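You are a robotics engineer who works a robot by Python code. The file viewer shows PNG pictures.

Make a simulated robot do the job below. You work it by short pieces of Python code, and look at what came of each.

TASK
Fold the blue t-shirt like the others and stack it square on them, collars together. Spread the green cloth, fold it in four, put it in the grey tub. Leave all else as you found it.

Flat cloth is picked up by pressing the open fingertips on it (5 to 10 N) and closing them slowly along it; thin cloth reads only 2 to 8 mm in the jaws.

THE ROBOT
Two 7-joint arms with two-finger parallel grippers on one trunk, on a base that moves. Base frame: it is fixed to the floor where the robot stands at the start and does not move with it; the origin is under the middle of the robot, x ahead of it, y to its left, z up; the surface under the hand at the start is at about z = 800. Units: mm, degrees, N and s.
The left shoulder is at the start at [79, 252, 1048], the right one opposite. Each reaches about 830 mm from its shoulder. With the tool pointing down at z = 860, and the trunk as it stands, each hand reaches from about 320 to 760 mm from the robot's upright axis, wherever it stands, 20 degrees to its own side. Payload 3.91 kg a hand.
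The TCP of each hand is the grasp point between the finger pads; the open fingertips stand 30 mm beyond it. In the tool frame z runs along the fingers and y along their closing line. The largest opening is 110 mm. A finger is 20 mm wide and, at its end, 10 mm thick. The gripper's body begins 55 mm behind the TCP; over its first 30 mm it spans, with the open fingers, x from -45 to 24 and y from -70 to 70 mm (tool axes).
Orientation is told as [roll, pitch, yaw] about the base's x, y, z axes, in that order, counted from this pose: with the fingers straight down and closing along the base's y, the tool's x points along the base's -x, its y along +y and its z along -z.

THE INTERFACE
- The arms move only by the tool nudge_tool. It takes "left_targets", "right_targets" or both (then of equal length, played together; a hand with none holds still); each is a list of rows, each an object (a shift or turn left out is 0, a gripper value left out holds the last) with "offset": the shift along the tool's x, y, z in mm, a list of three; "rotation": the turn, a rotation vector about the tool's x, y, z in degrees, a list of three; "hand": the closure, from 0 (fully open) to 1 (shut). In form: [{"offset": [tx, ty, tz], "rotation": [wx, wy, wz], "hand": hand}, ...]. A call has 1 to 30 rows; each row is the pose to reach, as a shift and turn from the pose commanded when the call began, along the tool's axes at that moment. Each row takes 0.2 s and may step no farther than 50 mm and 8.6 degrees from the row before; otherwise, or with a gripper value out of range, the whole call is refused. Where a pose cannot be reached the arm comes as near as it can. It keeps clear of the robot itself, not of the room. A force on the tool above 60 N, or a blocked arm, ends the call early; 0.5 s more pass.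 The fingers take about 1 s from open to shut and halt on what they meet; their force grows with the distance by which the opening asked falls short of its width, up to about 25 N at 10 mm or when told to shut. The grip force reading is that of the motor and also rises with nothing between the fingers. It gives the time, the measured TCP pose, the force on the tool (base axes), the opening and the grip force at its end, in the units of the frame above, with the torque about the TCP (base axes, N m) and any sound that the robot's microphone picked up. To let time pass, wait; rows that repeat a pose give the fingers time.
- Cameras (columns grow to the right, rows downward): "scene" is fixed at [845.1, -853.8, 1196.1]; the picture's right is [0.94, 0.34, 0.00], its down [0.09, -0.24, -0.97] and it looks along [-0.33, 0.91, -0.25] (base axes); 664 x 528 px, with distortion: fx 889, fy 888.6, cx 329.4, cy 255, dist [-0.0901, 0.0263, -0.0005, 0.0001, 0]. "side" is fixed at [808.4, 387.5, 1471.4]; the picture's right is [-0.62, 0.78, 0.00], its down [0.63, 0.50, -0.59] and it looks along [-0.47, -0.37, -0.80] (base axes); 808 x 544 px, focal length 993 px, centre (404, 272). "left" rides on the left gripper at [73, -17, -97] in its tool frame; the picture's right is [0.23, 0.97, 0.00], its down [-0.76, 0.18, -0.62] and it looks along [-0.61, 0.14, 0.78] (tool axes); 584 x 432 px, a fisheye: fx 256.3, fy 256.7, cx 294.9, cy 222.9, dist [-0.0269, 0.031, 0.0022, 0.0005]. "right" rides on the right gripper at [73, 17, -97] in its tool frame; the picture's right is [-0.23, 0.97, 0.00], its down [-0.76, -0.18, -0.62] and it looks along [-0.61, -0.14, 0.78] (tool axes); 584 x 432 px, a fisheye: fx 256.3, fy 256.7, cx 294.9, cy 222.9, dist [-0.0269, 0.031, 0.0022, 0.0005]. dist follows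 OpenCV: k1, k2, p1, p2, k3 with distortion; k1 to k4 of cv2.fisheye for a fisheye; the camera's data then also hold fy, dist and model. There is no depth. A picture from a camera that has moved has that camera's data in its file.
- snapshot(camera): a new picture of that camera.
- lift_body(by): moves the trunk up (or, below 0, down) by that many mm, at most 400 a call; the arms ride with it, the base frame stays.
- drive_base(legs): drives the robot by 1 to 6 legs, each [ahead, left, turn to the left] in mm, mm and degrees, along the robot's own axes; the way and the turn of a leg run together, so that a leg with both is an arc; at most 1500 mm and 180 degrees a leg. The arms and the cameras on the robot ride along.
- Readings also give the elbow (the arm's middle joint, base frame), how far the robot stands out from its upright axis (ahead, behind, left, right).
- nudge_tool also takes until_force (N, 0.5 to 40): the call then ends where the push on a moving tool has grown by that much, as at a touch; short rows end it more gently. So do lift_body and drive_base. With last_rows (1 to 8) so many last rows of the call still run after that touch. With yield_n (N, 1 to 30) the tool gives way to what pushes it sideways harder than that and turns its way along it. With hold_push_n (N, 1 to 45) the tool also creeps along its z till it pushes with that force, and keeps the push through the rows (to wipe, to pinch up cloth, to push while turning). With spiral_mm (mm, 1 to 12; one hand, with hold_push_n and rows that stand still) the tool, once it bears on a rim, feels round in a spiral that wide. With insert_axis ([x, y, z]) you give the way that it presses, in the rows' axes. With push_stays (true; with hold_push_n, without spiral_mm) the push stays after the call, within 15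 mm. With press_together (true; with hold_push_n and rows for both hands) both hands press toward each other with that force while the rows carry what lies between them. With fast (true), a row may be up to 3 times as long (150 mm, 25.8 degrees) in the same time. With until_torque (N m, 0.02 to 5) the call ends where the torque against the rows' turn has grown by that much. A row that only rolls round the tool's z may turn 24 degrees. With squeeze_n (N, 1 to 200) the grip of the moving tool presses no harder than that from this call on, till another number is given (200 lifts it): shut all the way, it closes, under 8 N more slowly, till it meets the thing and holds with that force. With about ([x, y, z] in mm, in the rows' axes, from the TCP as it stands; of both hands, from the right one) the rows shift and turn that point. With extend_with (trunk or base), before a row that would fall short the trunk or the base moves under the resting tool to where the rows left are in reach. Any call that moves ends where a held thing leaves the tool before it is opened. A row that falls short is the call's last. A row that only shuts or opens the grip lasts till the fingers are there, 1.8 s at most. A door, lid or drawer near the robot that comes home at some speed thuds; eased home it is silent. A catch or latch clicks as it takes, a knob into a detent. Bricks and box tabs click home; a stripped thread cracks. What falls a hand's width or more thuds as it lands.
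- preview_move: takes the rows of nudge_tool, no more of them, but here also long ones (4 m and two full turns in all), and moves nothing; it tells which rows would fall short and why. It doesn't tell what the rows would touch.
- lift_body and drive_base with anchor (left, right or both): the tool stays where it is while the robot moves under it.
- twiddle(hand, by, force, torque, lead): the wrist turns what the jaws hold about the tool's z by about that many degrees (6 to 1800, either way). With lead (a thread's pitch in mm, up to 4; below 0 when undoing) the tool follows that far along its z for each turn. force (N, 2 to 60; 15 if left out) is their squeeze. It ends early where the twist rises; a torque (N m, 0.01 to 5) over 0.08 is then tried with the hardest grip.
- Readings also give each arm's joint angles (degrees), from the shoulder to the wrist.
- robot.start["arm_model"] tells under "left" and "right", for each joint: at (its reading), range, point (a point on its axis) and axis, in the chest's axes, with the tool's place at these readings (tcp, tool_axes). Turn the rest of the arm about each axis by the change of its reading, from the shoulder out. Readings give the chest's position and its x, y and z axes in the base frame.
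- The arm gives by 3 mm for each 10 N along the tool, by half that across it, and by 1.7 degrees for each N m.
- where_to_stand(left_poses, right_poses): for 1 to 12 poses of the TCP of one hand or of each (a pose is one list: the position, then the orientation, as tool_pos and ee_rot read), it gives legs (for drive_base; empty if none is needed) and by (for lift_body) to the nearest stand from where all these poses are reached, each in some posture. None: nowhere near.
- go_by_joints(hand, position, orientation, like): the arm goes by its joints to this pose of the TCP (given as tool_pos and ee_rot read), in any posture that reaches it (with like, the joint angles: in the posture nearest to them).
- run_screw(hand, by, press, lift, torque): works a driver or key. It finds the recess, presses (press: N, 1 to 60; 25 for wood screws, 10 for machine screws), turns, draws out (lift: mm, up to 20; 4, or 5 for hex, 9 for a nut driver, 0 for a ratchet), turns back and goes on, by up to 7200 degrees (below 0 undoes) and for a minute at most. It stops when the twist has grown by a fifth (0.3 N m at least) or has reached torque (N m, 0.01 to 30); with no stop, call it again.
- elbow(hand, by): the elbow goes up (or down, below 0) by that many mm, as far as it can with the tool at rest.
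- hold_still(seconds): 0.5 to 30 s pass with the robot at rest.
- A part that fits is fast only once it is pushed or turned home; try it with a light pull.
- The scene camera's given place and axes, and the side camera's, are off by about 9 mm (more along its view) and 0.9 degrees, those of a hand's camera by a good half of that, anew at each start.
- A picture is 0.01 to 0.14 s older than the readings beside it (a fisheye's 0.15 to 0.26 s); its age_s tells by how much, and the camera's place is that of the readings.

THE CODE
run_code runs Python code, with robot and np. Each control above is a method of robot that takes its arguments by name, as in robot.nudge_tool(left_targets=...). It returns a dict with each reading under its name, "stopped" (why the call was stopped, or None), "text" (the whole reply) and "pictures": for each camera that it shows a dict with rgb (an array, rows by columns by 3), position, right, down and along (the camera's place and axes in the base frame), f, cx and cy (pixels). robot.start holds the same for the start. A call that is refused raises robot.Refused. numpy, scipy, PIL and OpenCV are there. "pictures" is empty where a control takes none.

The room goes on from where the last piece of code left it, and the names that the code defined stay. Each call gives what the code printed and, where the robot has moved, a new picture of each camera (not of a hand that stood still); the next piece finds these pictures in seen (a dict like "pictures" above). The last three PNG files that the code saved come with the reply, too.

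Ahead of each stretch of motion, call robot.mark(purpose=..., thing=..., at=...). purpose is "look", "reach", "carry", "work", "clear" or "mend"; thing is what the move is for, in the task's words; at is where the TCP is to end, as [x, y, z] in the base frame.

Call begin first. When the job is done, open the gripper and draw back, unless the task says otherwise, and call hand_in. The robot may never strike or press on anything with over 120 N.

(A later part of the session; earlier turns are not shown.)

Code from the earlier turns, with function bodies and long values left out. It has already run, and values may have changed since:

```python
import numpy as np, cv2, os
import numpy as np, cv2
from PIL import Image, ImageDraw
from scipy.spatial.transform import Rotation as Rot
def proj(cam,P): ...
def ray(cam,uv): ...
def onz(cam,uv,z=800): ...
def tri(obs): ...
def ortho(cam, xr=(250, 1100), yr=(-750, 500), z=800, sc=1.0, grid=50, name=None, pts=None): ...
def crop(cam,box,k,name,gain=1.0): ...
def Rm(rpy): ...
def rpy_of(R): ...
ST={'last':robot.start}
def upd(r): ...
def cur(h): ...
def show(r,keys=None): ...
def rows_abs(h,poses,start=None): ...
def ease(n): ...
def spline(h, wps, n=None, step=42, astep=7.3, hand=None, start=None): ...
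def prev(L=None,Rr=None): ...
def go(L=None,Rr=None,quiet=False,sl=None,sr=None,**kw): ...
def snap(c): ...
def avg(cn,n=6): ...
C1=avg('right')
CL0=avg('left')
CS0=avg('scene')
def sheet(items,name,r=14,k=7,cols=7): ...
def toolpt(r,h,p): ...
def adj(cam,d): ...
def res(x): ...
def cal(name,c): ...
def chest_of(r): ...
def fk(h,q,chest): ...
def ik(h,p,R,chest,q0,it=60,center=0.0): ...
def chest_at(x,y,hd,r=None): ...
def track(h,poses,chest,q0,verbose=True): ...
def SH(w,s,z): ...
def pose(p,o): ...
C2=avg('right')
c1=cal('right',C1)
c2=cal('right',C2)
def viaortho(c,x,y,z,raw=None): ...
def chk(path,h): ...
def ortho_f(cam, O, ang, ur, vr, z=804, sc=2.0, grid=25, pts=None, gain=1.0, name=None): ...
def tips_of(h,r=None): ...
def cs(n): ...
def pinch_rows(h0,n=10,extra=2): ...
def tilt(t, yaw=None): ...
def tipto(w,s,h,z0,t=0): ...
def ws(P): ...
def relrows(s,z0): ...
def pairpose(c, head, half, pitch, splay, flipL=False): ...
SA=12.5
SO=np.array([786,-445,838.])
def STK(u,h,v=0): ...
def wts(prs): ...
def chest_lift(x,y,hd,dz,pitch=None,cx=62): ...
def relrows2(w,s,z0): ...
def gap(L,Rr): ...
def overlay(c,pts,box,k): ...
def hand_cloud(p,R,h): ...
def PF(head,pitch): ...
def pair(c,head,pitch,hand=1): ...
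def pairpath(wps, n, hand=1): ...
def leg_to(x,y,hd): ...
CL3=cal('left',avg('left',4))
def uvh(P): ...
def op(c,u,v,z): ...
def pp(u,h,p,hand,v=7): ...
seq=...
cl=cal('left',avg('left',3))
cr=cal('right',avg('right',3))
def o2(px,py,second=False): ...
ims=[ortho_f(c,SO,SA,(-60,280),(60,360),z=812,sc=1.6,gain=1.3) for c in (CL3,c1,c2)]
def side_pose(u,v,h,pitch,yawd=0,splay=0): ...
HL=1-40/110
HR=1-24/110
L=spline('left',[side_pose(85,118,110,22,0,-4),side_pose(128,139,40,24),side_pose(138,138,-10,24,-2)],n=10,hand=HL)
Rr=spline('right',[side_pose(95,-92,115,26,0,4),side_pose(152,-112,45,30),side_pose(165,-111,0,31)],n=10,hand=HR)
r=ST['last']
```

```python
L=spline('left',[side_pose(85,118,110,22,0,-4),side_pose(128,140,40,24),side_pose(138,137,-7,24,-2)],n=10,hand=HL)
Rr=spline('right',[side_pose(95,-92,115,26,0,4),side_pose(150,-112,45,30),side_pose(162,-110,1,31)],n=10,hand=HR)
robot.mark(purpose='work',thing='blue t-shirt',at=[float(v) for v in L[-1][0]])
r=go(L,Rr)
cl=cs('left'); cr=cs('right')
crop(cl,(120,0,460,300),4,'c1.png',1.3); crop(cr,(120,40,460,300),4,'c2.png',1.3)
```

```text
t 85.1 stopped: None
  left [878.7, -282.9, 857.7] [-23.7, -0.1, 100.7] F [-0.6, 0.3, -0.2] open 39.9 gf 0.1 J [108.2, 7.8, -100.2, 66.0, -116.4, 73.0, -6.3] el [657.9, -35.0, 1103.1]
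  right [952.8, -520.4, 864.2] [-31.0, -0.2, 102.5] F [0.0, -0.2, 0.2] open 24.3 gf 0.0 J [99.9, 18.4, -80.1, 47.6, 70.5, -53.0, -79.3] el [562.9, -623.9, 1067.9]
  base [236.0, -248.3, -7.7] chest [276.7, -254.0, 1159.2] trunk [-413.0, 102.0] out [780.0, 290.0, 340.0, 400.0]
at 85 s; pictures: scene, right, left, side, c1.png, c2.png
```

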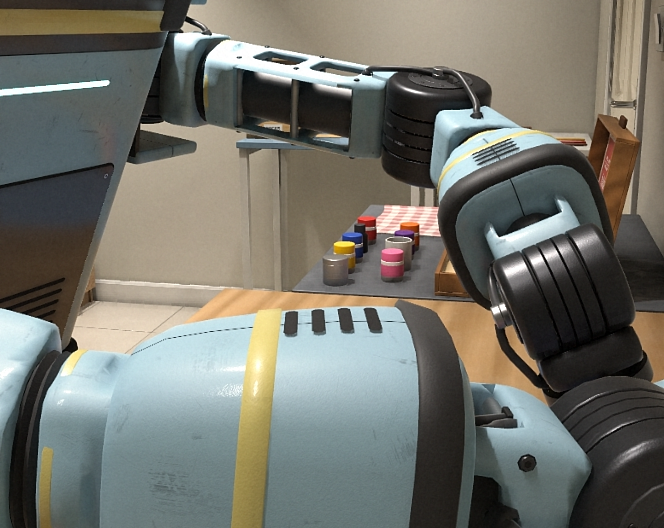

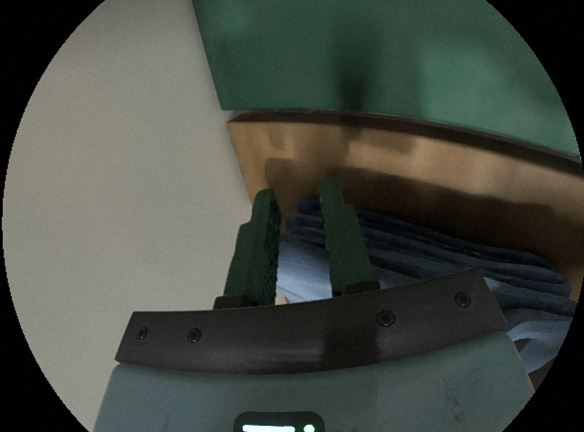

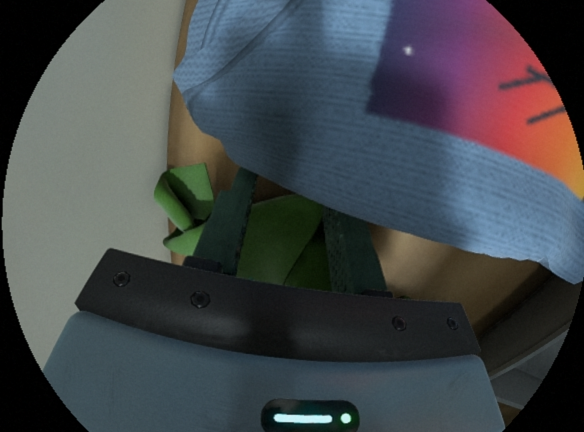

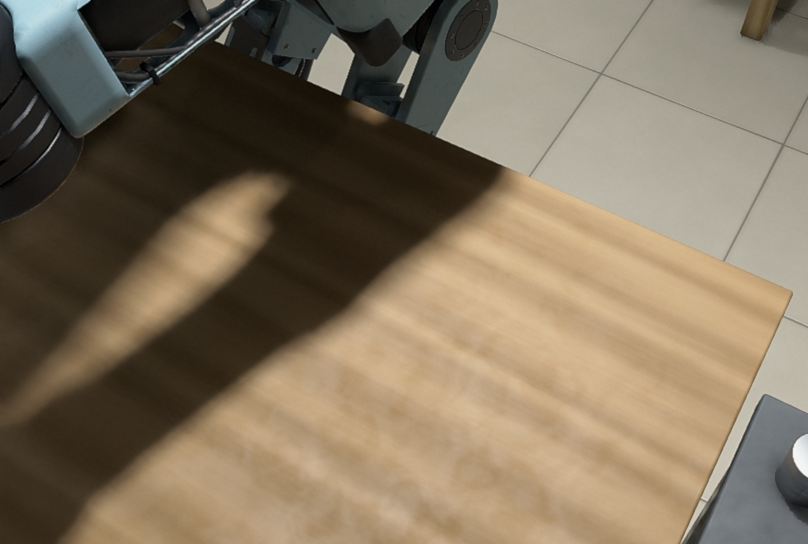

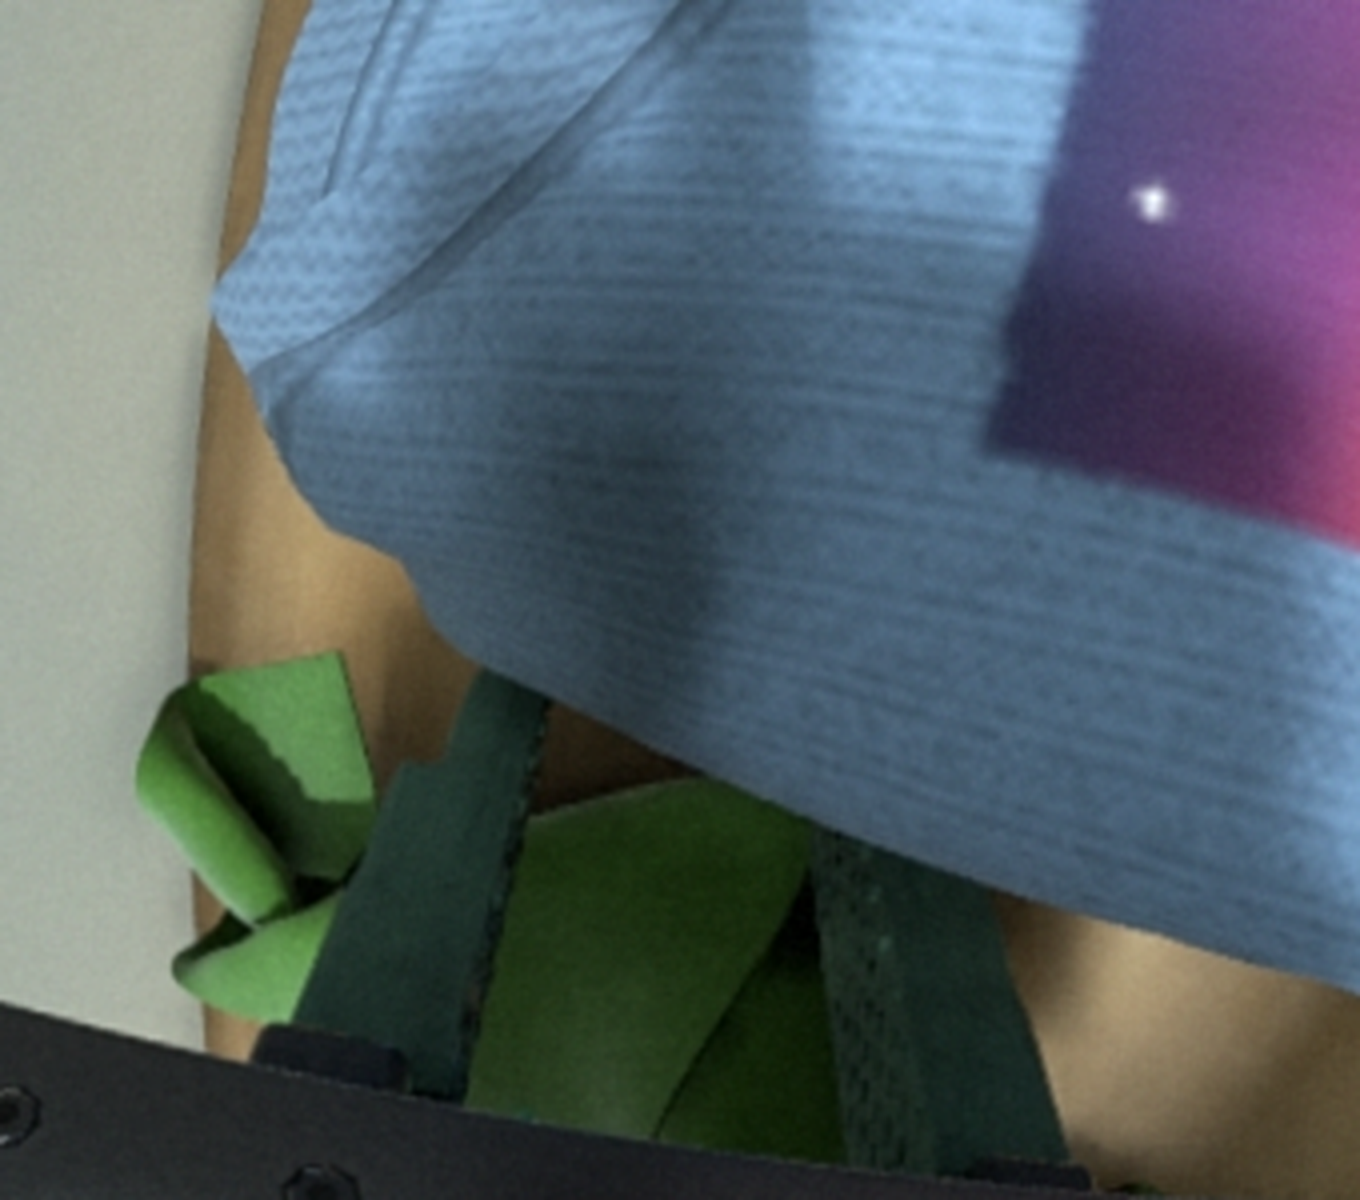

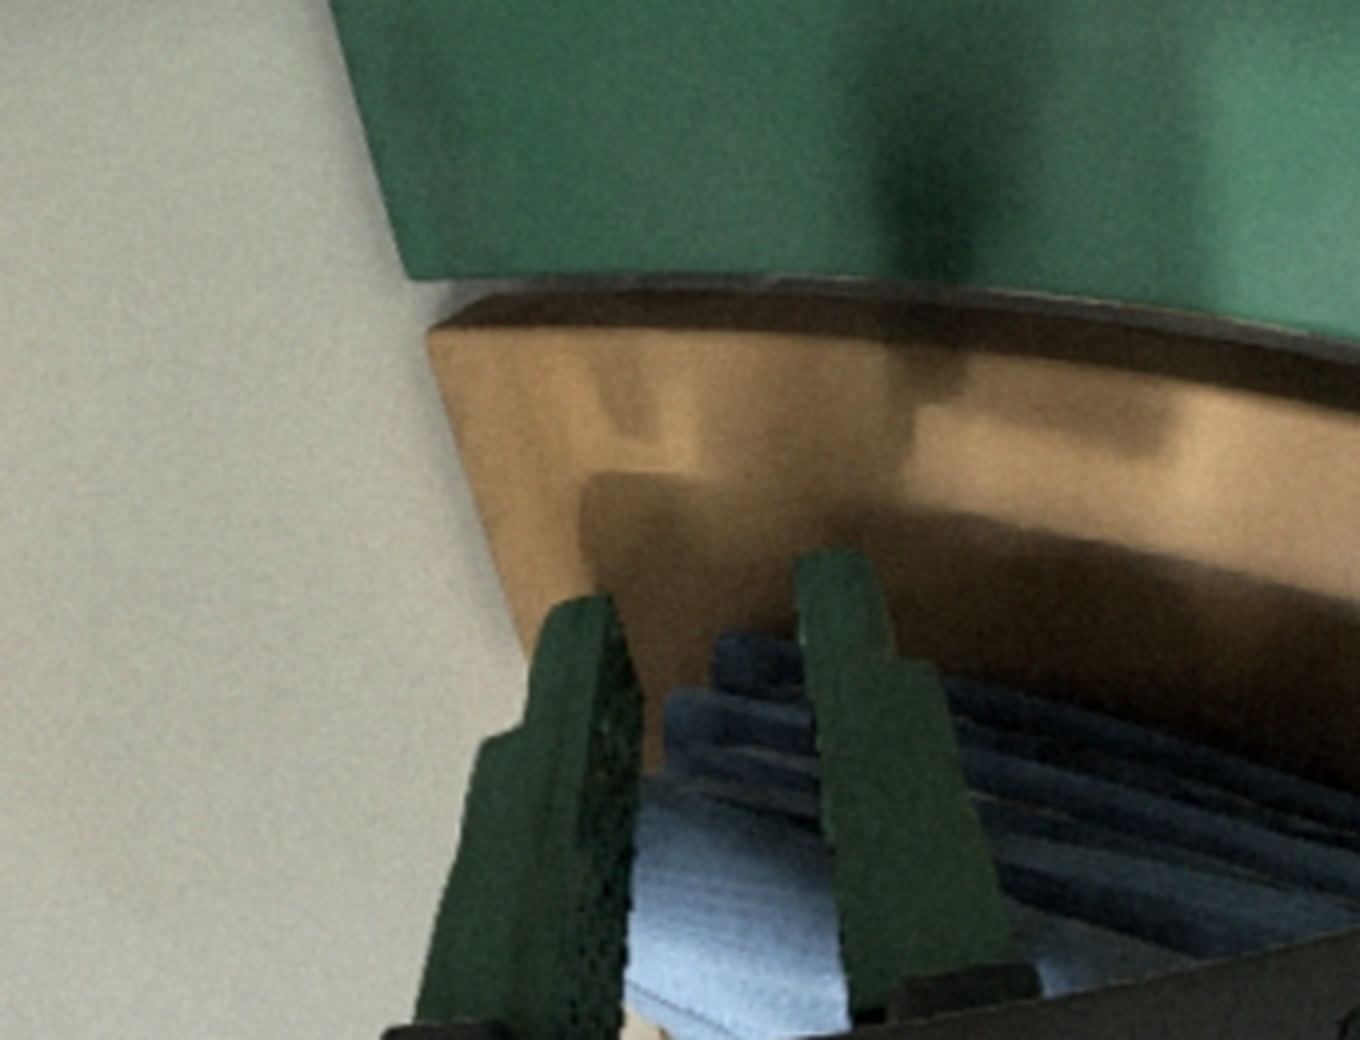

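```python
n=6
L=[side_pose(138,137-29*(i+1)/n,-7+2*(i+1)/n,24,-2) for i in range(n)]
Rr=[side_pose(162-6*min(1,(i+1)/3),-110+17*min(1,(i+1)/4),1,31) for i in range(n)]
robot.mark(purpose='work',thing='blue t-shirt',at=[float(v) for v in L[-1][0]])
r=go(L,Rr,until_force=4)
print(uvh(toolpt(r,'left',[0,0,30])),uvh(toolpt(r,'right',[0,0,30])))
cl=cs('left'); cr=cs('right')
crop(cl,(120,0,584,300),3,'c1.png',1.3); crop(cr,(200,140,584,380),3,'c2.png',1.5)
```

```text
t 87.2 stopped: stopped in row 6 (left hand): the force on the tool changed by as much as was asked; the commanded pose now lies on the row's line, as far along as the tool got
  left [884.8, -309.6, 861.0] [-24.3, 0.1, 100.9] F [-1.0, 1.0, 0.0] open 39.9 gf 0.2 J [107.8, 2.6, -99.7, 59.0, -116.1, 72.6, -7.8] el [653.1, -65.1, 1100.9]
  right [943.3, -507.0, 864.7] [-31.1, 0.3, 102.5] F [0.2, -1.4, 0.0] open 24.3 gf 0.0 J [99.7, 19.7, -81.1, 53.1, 67.6, -53.8, -74.1] el [560.2, -631.0, 1067.1]
  base [236.0, -248.3, -7.7] chest [276.7, -254.1, 1159.2] trunk [-413.0, 101.0] out [770.0, 290.0, 310.0, 410.0]
[138.1 110.4  -4.3] [155.6 -94.7   1. ]
at 87 s; pictures: scene, right, left, side, c1.png, c2.png
```

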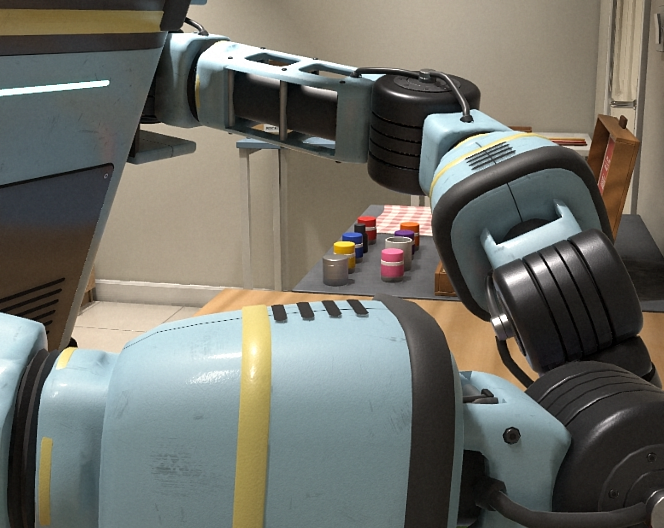

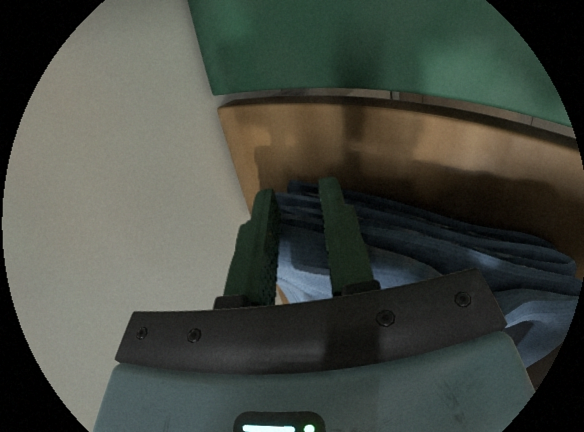

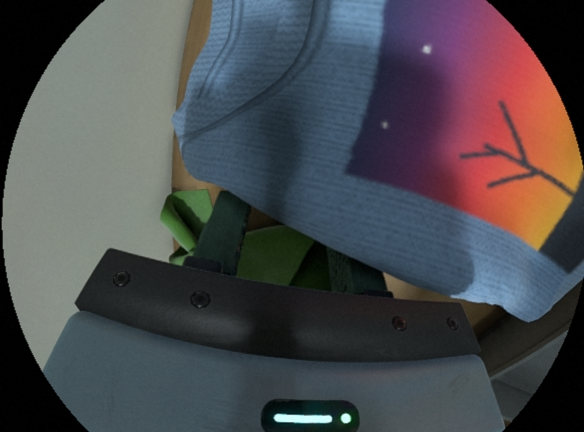

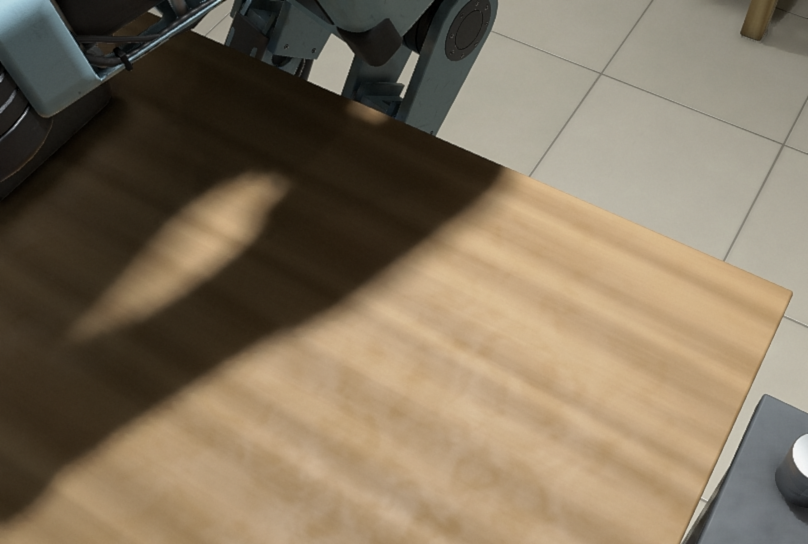

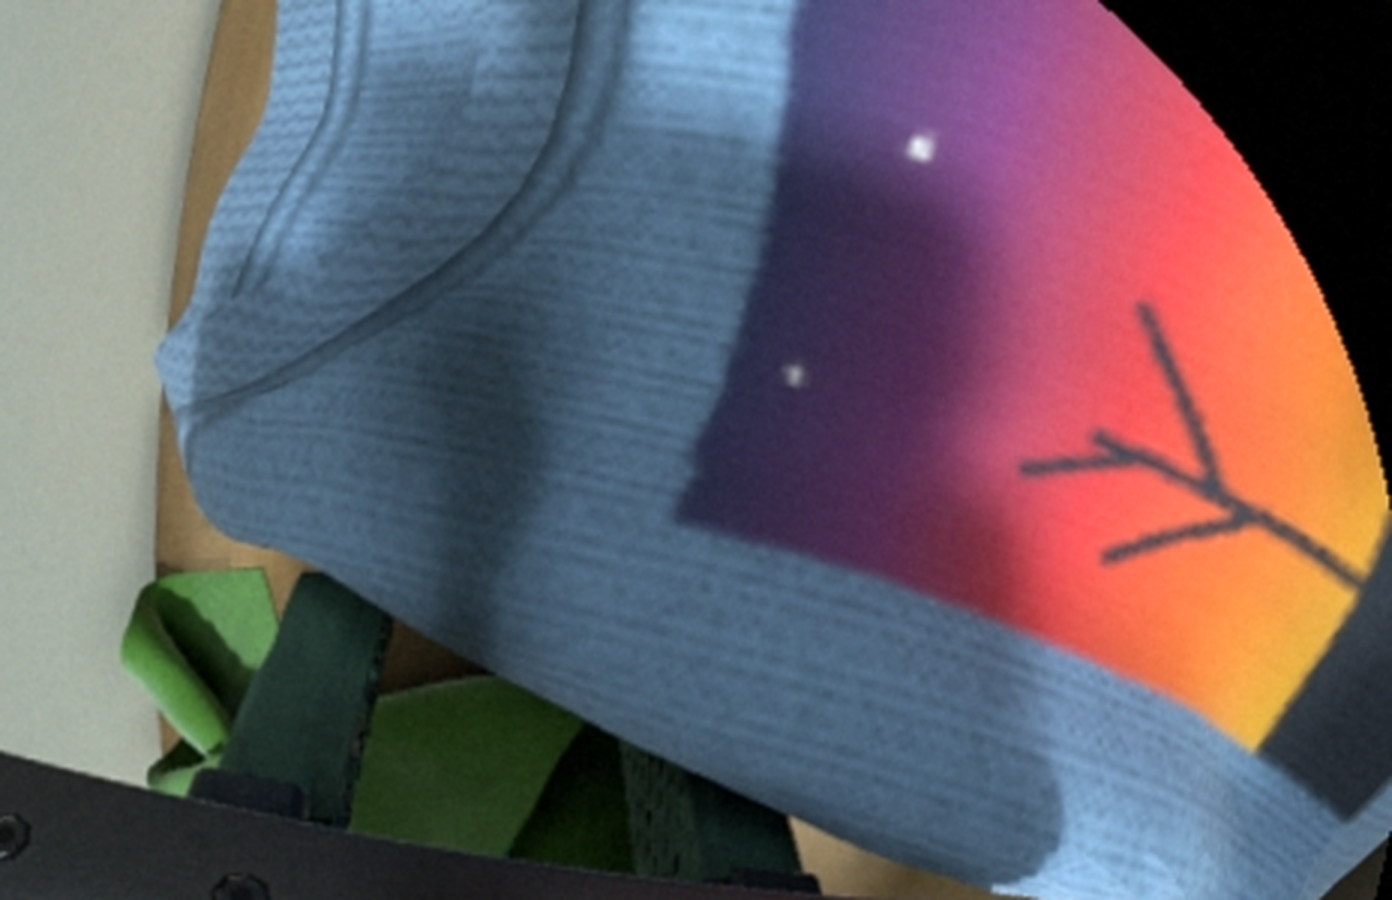

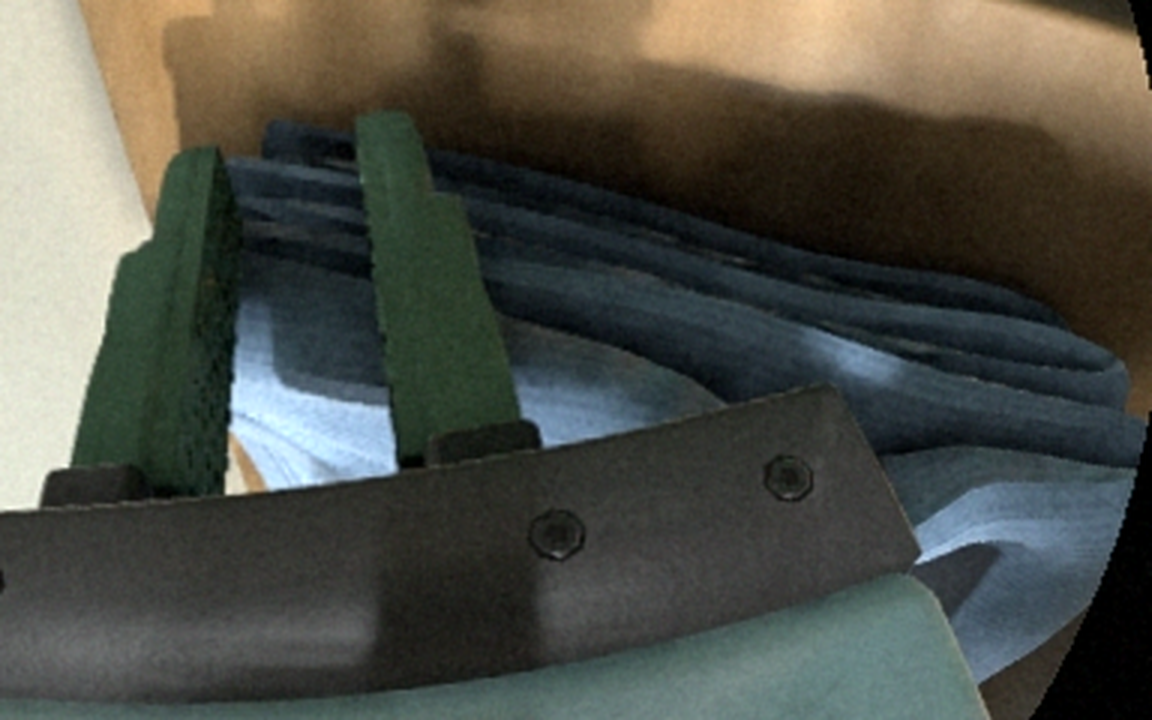

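```python
def tp(p,R):
    R=np.asarray(R,float); R=Rm(R) if R.shape==(3,) else R
    return (np.asarray(p,float)-30*R[:,2],R)
HG=1-32/110
L0=[side_pose(138,120,-2,24,-2),side_pose(136,128,15,24,-2),side_pose(128,134,48,23,-2),side_pose(118,150,85,21,-2)]
R0_=[side_pose(156,-103,3,31),side_pose(153,-110,20,31),side_pose(144,-110,52,30),side_pose(128,-98,88,27)]
robot.mark(purpose='clear',thing='blue t-shirt',at=[float(v) for v in L0[-1][0]])
r=go(L0,R0_,quiet=True)
L=spline('left',[tp([865,-200,965],PF(10,14)@Rm([0,0,90])),tp([850,-115,965],PF(10,10)@Rm([0,0,90]))],n=7,hand=HG)
Rr=spline('right',[tp([870,-440,975],PF(10,17)@Rm([0,0,90])),tp([815,-345,975],PF(10,10)@Rm([0,0,90]))],n=7,hand=HG)
chk(L,'left');chk(Rr,'right'); print(gap(L,Rr)); p=prev(L,Rr)
robot.mark(purpose='reach',thing='green cloth',at=[float(v) for v in L[-1][0]])
r=go(L,Rr)
CL6=cal('left',avg('left',4)); CR6=cal('right',avg('right',4))
ortho_f(CR6,SO,SA,(-50,280),(-140,160),z=857,sc=2.6,gain=1.3,name='o.png')
a=ortho(CL6,xr=(700,1050),yr=(-320,-50),z=815,sc=2.6); b=ortho(CR6,xr=(700,1050),yr=(-320,-50),z=815,sc=2.6)
Image.fromarray(np.hstack([a,b])).save('o2.png')
```

```text
left rows 7 max step 30.6 2.3
right rows 7 max step 38.2 3.4
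[100, 98, 94, 91, 89, 88, 86]
every row is in reach
t 90.4 stopped: None
  left [845.1, -115.7, 994.6] [-10.2, 0.0, 99.8] F [-0.4, 0.0, -0.1] open 32.1 gf 0.1 J [118.8, 36.9, -89.4, 89.2, -97.0, 89.1, -20.2] el [633.2, 130.0, 1166.0]
  right [808.4, -346.2, 1004.9] [-10.2, 0.0, 100.1] F [0.0, 0.1, 0.0] open 32.4 gf 0.1 J [114.3, 12.1, -80.6, 77.1, 79.3, -91.6, -43.7] el [584.9, -591.1, 1148.1]
  base [236.0, -248.3, -7.8] chest [276.9, -254.2, 1158.6] trunk [-413.0, 101.0] out [640.0, 290.0, 500.0, 360.0]
at 90 s; pictures: scene, right, left, side, o.png, o2.png
```

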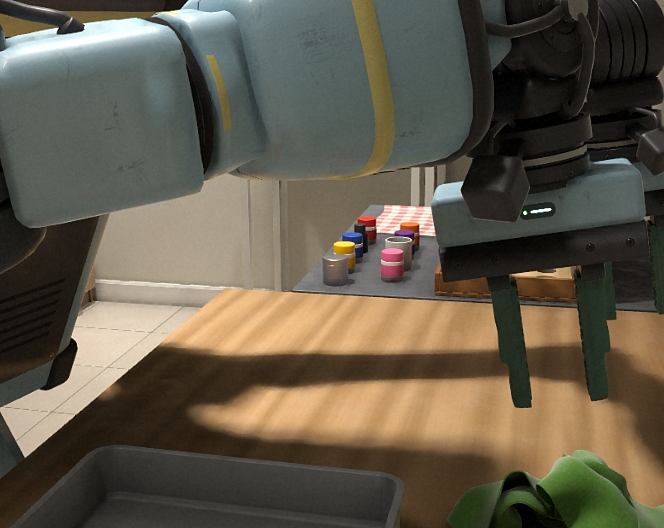

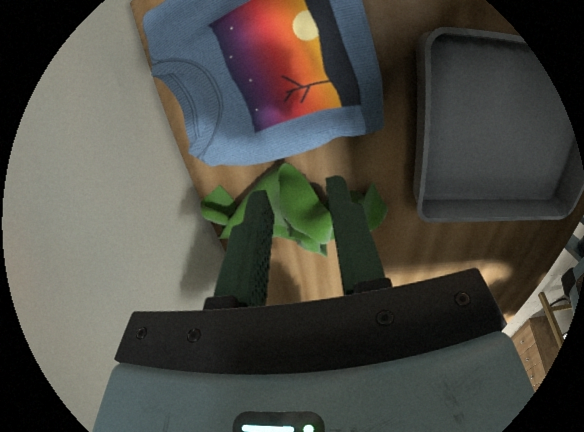

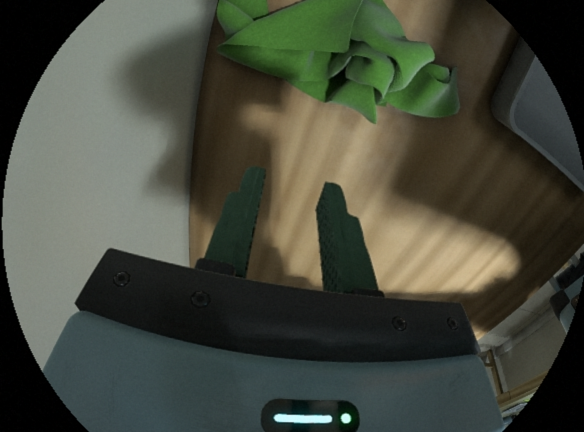

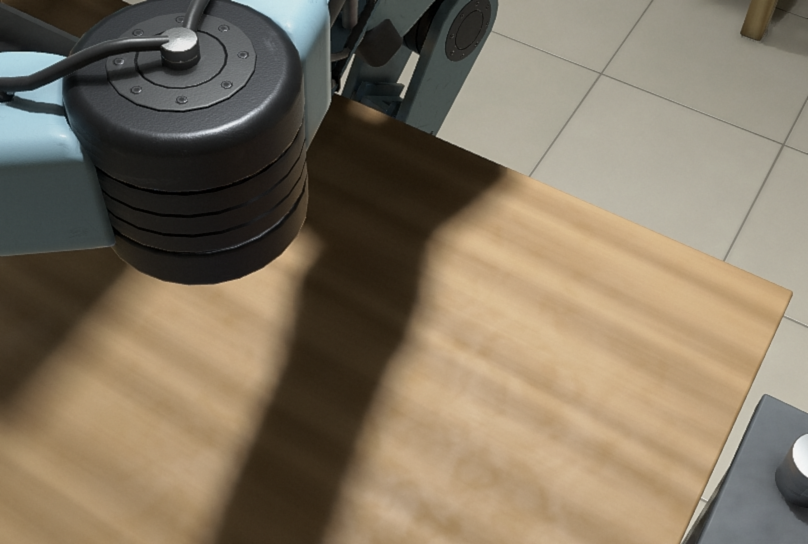

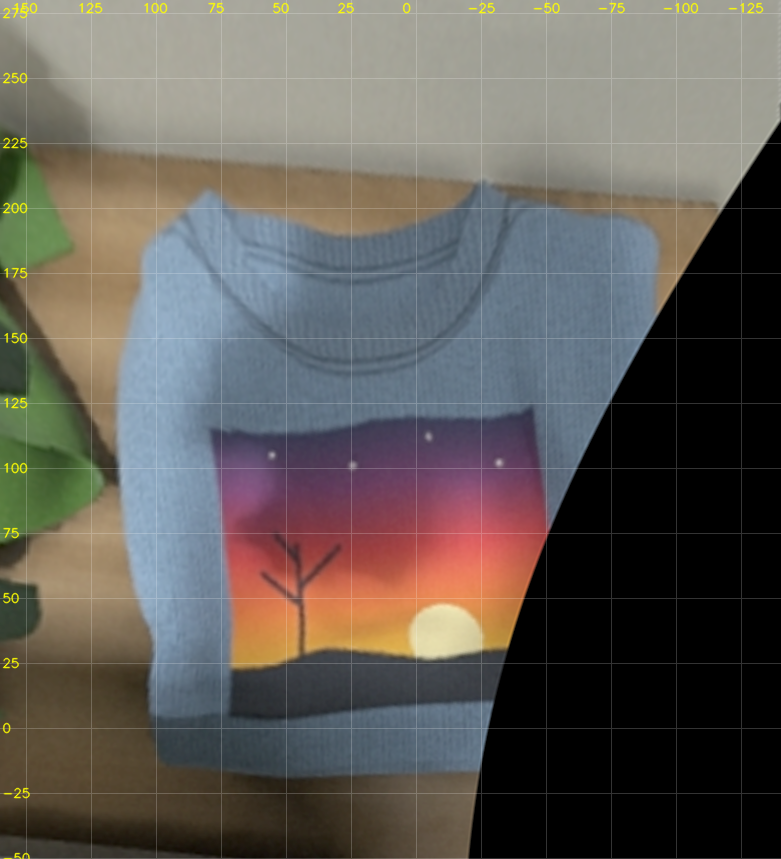

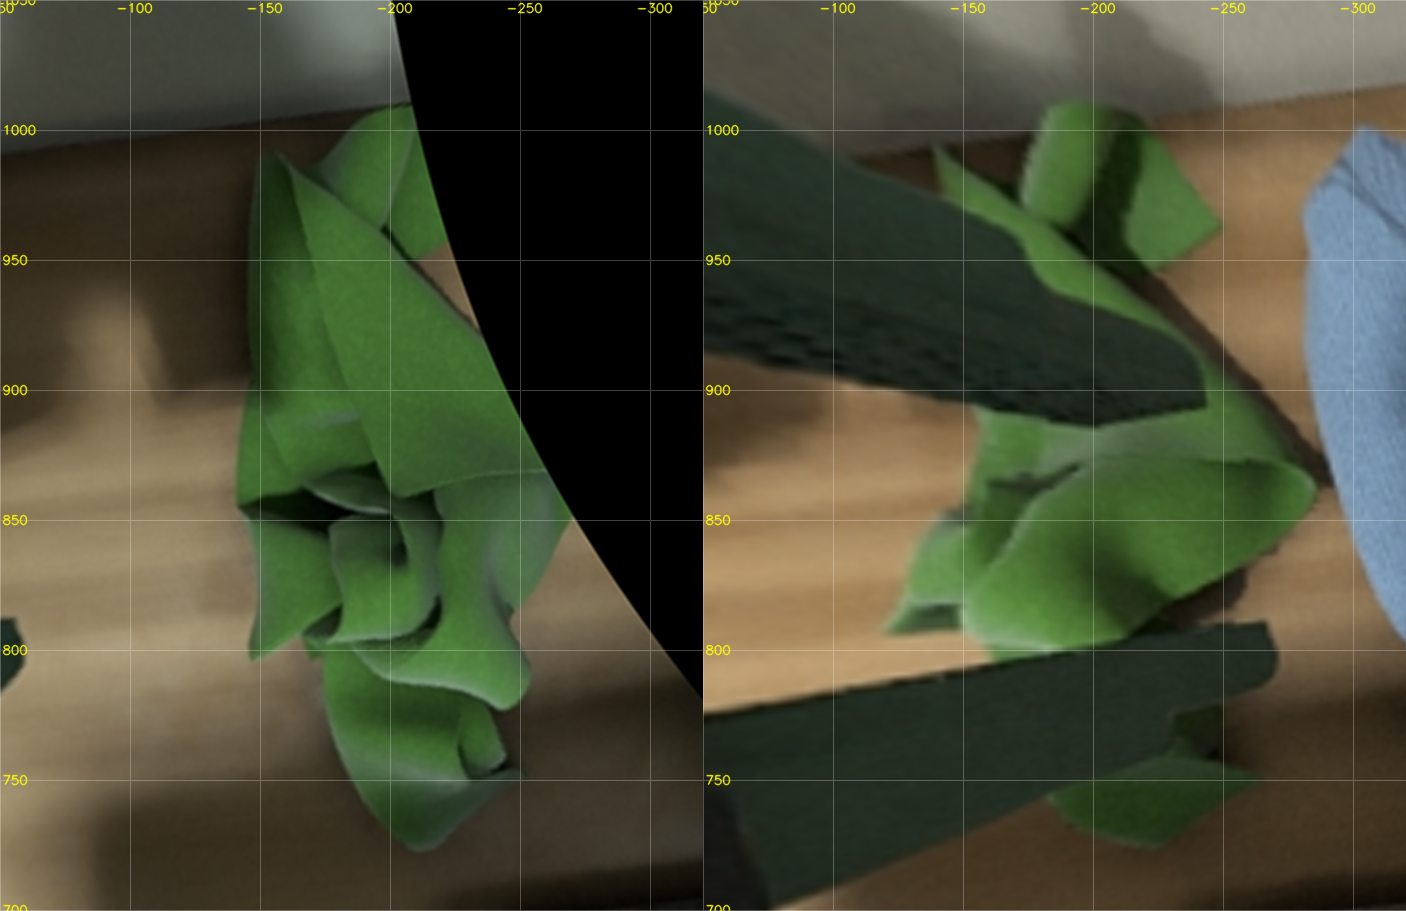

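```python
crop(CL6,(200,0,480,140),5,'c1.png',1.5)
crop(C1,(350,0,485,180),6,'c2.png',1.3)
crop(CS0,(435,440,664,528),6,'c3.png',1.3)
def oz(c,x,y,z): return proj(c,np.array([x,y,z],float))
Braw=[(CL6,oz(CL6,796,-146,815)),(CR6,oz(CR6,807,-120,815)),(c1,oz(C1,855,-110,800))]
print('B',tri(Braw))
Araw=[(CL6,oz(CL6,752,-253,815)),(CR6,oz(CR6,750,-266,815)),(c1,oz(C1,760,-257,800))]
print('A',tri(Araw))
print('E',tri([(CL6,oz(CL6,859,-206,815)),(c2,oz(C2,868,-198,815))]))
print('D',tri([(CR6,oz(CR6,963,-249,815)),(c2,oz(C2,963,-240,815)),(c1,oz(C1,990,-240,800))]))
print('C',tri([(CR6,oz(CR6,994,-138,815)),(CL6,oz(CL6,991,-156,815)),(c2,oz(C2,996,-155,815)),(c1,oz(C1,1055,-130,800))]))
print(CL6['position'],CR6['position'])
```

```text
B (array([ 805.59018322, -154.18105343,  847.44626481]), [np.float64(4.047844529910519), np.float64(0.9731918332964313), np.float64(3.744108359678509)])
A (array([ 748.64803193, -258.20360862,  802.38844846]), [np.float64(2.6642619277772197), np.float64(0.6436266277972296), np.float64(2.682084975950649)])
E (array([ 857.84525843, -203.54565137,  832.2774472 ]), [np.float64(1.6556451525184308), np.float64(1.6556451525184752)])
D (array([ 964.53836543, -244.55914333,  807.57929261]), [np.float64(2.5810956919018446), np.float64(5.135252155654611), np.float64(2.7739043521458058)])
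C (array([ 977.98897967, -162.56353162,  837.33724916]), [np.float64(1.1791390719297141), np.float64(4.415888219896805), np.float64(6.01543195846878), np.float64(5.858379890047469)])
[ 857.19412049 -187.47562841 1093.51148755] [ 790.91274878 -430.57776726 1098.70103513]
at 90 s; pictures: c1.png, c2.png, c3.png
```

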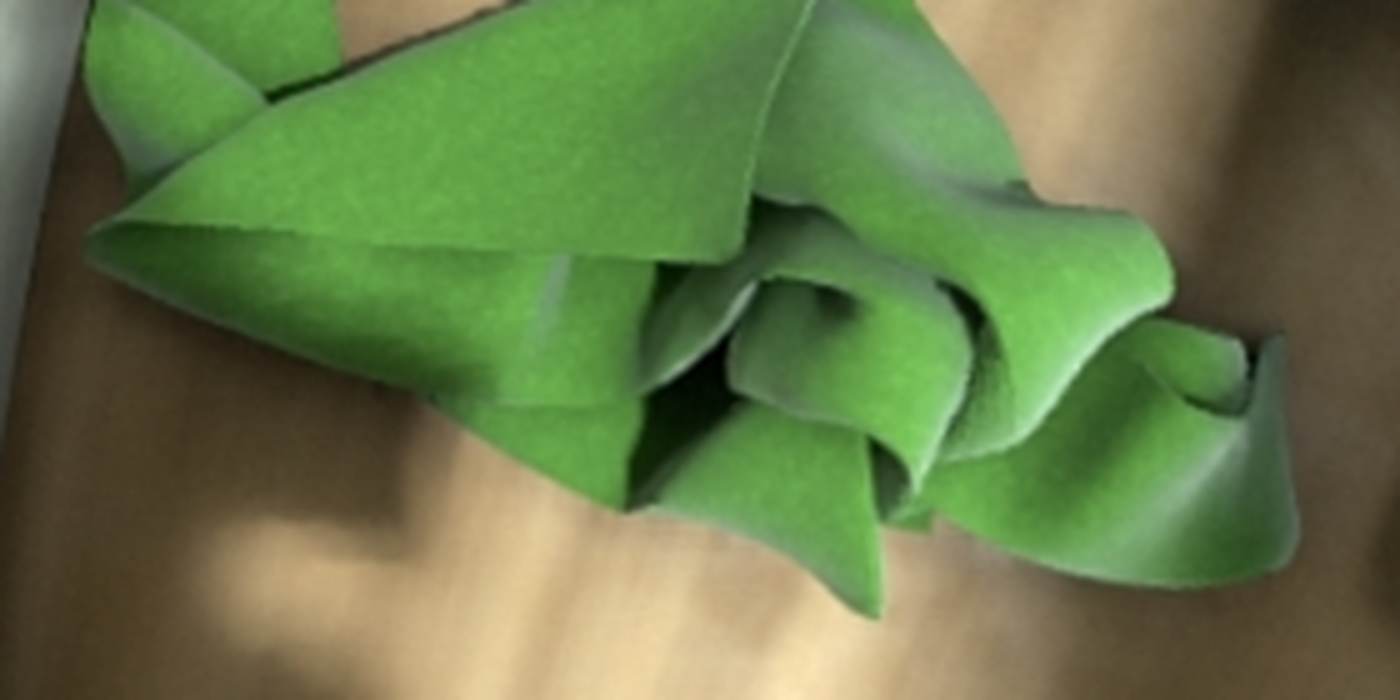

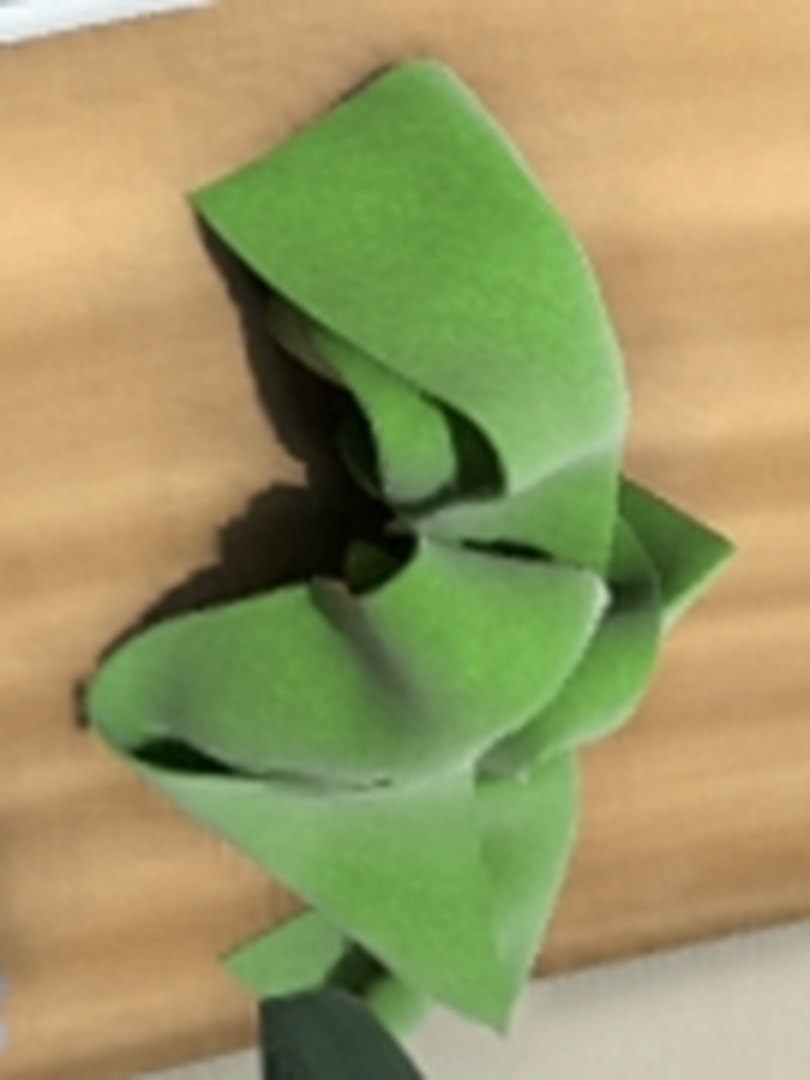

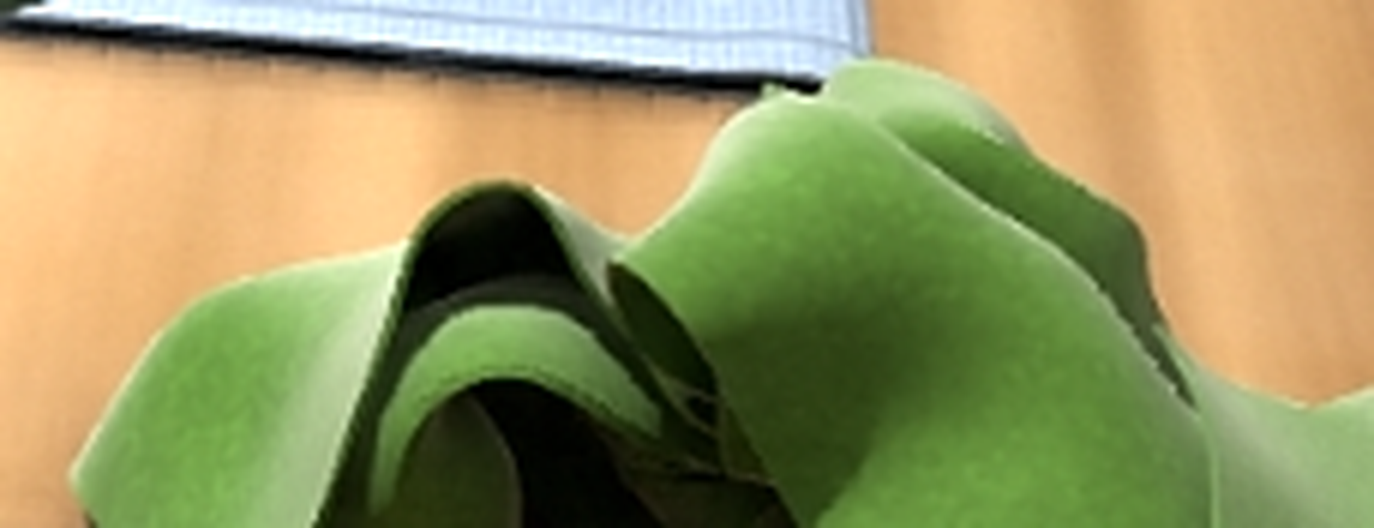

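```python
def line3(obs):
    N=[]
    for c,a,b in obs:
        n=np.cross(ray(c,a),ray(c,b)); N.append(n/np.linalg.norm(n))
    U,S,V=np.linalg.svd(np.array(N)); d=V[-1]
    c,a,b=obs[0]; 
    if d@(ray(c,b)-ray(c,a))<0: d=-d
    return d,S
cr_=lambda x,y,k,ox,oy:((x+.5)/k-.5+ox,(y+.5)/k-.5+oy)
tL=cr_(880,620,5,200,0); t1=cr_(737,548,6,350,0)
e1,S1=line3([(CL6,tL,cr_(868,440,5,200,0)),(c1,t1,cr_(622,478,6,350,0)),(CR6,oz(CR6,807,-120,815),oz(CR6,808,-150,815))])
e2,S2=line3([(CL6,tL,cr_(770,548,5,200,0)),(c1,t1,cr_(665,625,6,350,0)),(CR6,oz(CR6,807,-120,815),oz(CR6,830,-131,815))])
print(e1,S1,e2,S2,np.degrees(np.arccos(e1@e2)),np.cross(e1,e2))
print(tri([(CL6,tL),(c1,t1),(CR6,oz(CR6,807,-120,815)),(cal('scene',CS0),cr_(768,86,6,435,440))]))
crop(CR6,(270,200,360,270),12,'c1.png',1.5)
crop(CL0,(20,220,90,300),12,'c2.png',1.3)
print(proj(cal('left',CL0),[806,-154,847]))
```

```text
[ 0.09527058 -0.33340963 -0.93795604] [1.56323775 0.7458353  0.00417886] [ 0.92194464 -0.02185801 -0.38670442] [1.61520539 0.6252599  0.01271211] 62.75259699282116 [ 0.10842913 -0.82790199  0.3053028 ]
(array([ 805.41917817, -154.33035703,  847.26258475]), [np.float64(3.806649519735511), np.float64(3.407783361322049), np.float64(0.6905662211972502), np.float64(0.8339920728580809)])
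[ 57.5491438  273.45523086]
at 90 s; pictures: c1.png, c2.png
```

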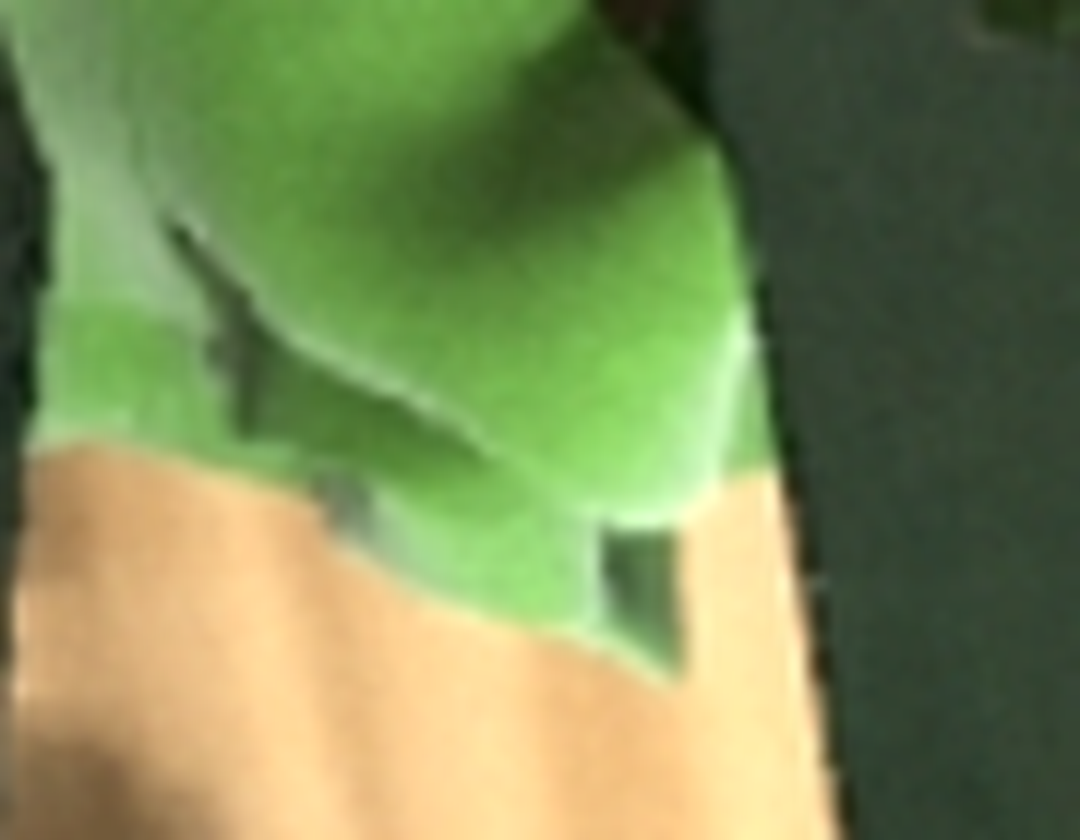

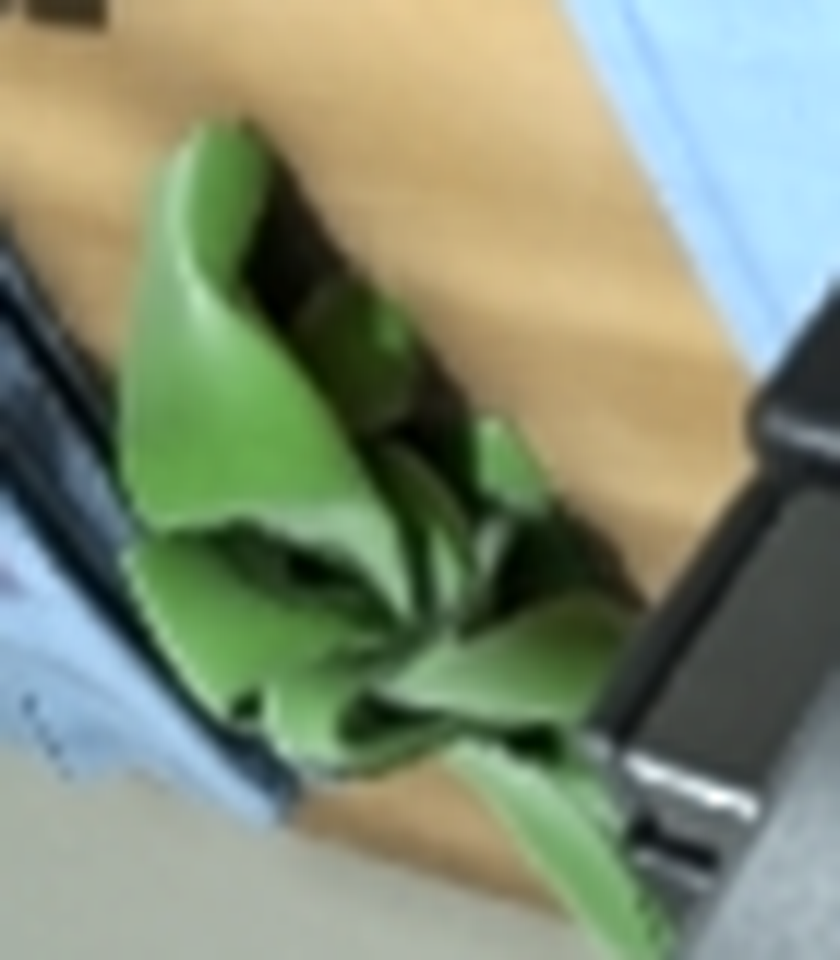

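```python
fs=sorted(os.listdir('pics')); print(len(fs),fs[:12],fs[-6:])
f=[x for x in fs if 'right' in x][3]
im=Image.open('pics/'+f) if f.endswith('png') else None
print(f,im.info if im else None)
```

```text
480 ['000_left.json', '000_left.png', '000_right.json', '000_right.png', '000_scene.json', '000_scene.png', '000_side.json', '000_side.png', '001_left.json', '001_left.png', '001_right.json', '001_right.png'] ['234_right.json', '234_right.png', '234_scene.json', '234_scene.png', '234_side.json', '234_side.png']
001_right.png {}
at 90 s; pictures: none, as the robot has not moved
```

```python
import json
print(open('pics/001_right.json').read()[:600])
def load(f):
    d=json.load(open('pics/'+f+'.json')); c={k:(np.array(v) if isinstance(v,list) else v) for k,v in d.items()}
    c['rgb']=np.array(Image.open('pics/'+f+'.png').convert('RGB')); return c
views=[];seenpos=[]
for f in fs:
    if f.endswith('.json') and ('left' in f or 'right' in f):
        d=json.load(open('pics/'+f)); p=np.array(d['position'])
        if any(np.linalg.norm(p-q)<8 for q in seenpos): continue
        seenpos.append(p); c=cal(f[4:-5],load(f[:-5])); uv=proj(c,[806,-154,840])
        if 5<uv[0]<580 and 5<uv[1]<427:
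            pt=c['rgb'][int(uv[1])-8:int(uv[1])+8,int(uv[0])-8:int(uv[0])+8].astype(float)
            if pt.size and np.mean((pt[...,1]>1.25*pt[...,0])&(pt[...,1]>1.5*pt[...,2]))>0.1: views.append((f[:-5],c))
print([(n,c['position'].round()) for n,c in views])
def virt(c,target,size=140,px=460,pts=()):
    p=np.asarray(c['position']); a=np.asarray(target,float)-p; dist=np.linalg.norm(a); a/=dist
    up=np.array([0,0,1.]) if abs(a[2])<0.9 else np.array([1.,0,0]); rt=np.cross(a,up); rt/=np.linalg.norm(rt); dn=np.cross(a,rt)
    g=(np.arange(px)-px/2)*size/px; U,V=np.meshgrid(g,g)
    uv=proj(c,np.asarray(target,float)+U[...,None]*rt+V[...,None]*dn).astype(np.float32)
    im=cv2.remap(np.ascontiguousarray(c['rgb']),uv[...,0],uv[...,1],cv2.INTER_CUBIC)
    im=np.clip(im*(190/max(60,np.percentile(im[...,1],92))),0,255).astype(np.uint8)
    v={'position':p,'right':rt,'down':dn,'along':a,'f':dist*px/size,'cx':px/2,'cy':px/2,'rgb':im}
    im2=im.copy()
    for q in pts:
        w=proj(v,q); cv2.circle(im2,(int(w[0]),int(w[1])),4,(255,0,0),1,cv2.LINE_AA)
    cv2.putText(im2,str(p.round().astype(int)),(3,14),0,0.45,(255,255,0),1,cv2.LINE_AA)
    return v,im2
def tile(ims,cols,name):
    ims=list(ims)
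    while len(ims)%cols: ims.append(np.zeros_like(ims[0]))
    Image.fromarray(np.vstack([np.hstack(ims[i:i+cols]) for i in range(0,len(ims),cols)])).save(name)
VV=[virt(c,[810,-180,830],170,380,pts=[[805.5,-154.3,847.3],[749,-258,802]]) for n,c in views]
tile([v[1] for v in VV][:12],4,'o.png')
if len(VV)>12: tile([v[1] for v in VV][12:],4,'o2.png')
```

```text
{"position": [465.7, -127.8, 1039.5], "right": [0.2313, 0.9729, 0.0014], "down": [0.7584, -0.1813, 0.6261], "along": [0.6093, -0.1437, -0.7799], "f": 256.3, "cx": 294.9, "cy": 222.9, "fy": 256.7, "dist": [-0.0269, 0.031, 0.0022, 0.0005], "model": "fisheye", "age_s": 0.239}
[('000_left', array([ 337.,  305., 1094.])), ('010_right', array([ 638., -355., 1066.])), ('087_right', array([ 734., -136.,  943.])), ('091_right', array([ 731., -140.,  926.])), ('098_right', array([ 572., -160., 1094.])), ('116_right', array([ 748., -136., 1084.])), ('123_right', array([ 552., -162.,  919.])), ('144_right', array([ 600., -155., 1018.])), ('163_left', array([ 636.,  153., 1042.])), ('174_left', array([ 670., -452., 1256.])), ('206_left', array([ 752., -433., 1128.])), ('209_right', array([ 769., -608., 1086.])), ('226_left', array([ 857., -187., 1094.])), ('230_right', array([ 791., -431., 1099.]))]
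at 90 s; pictures: o.png, o2.png
```

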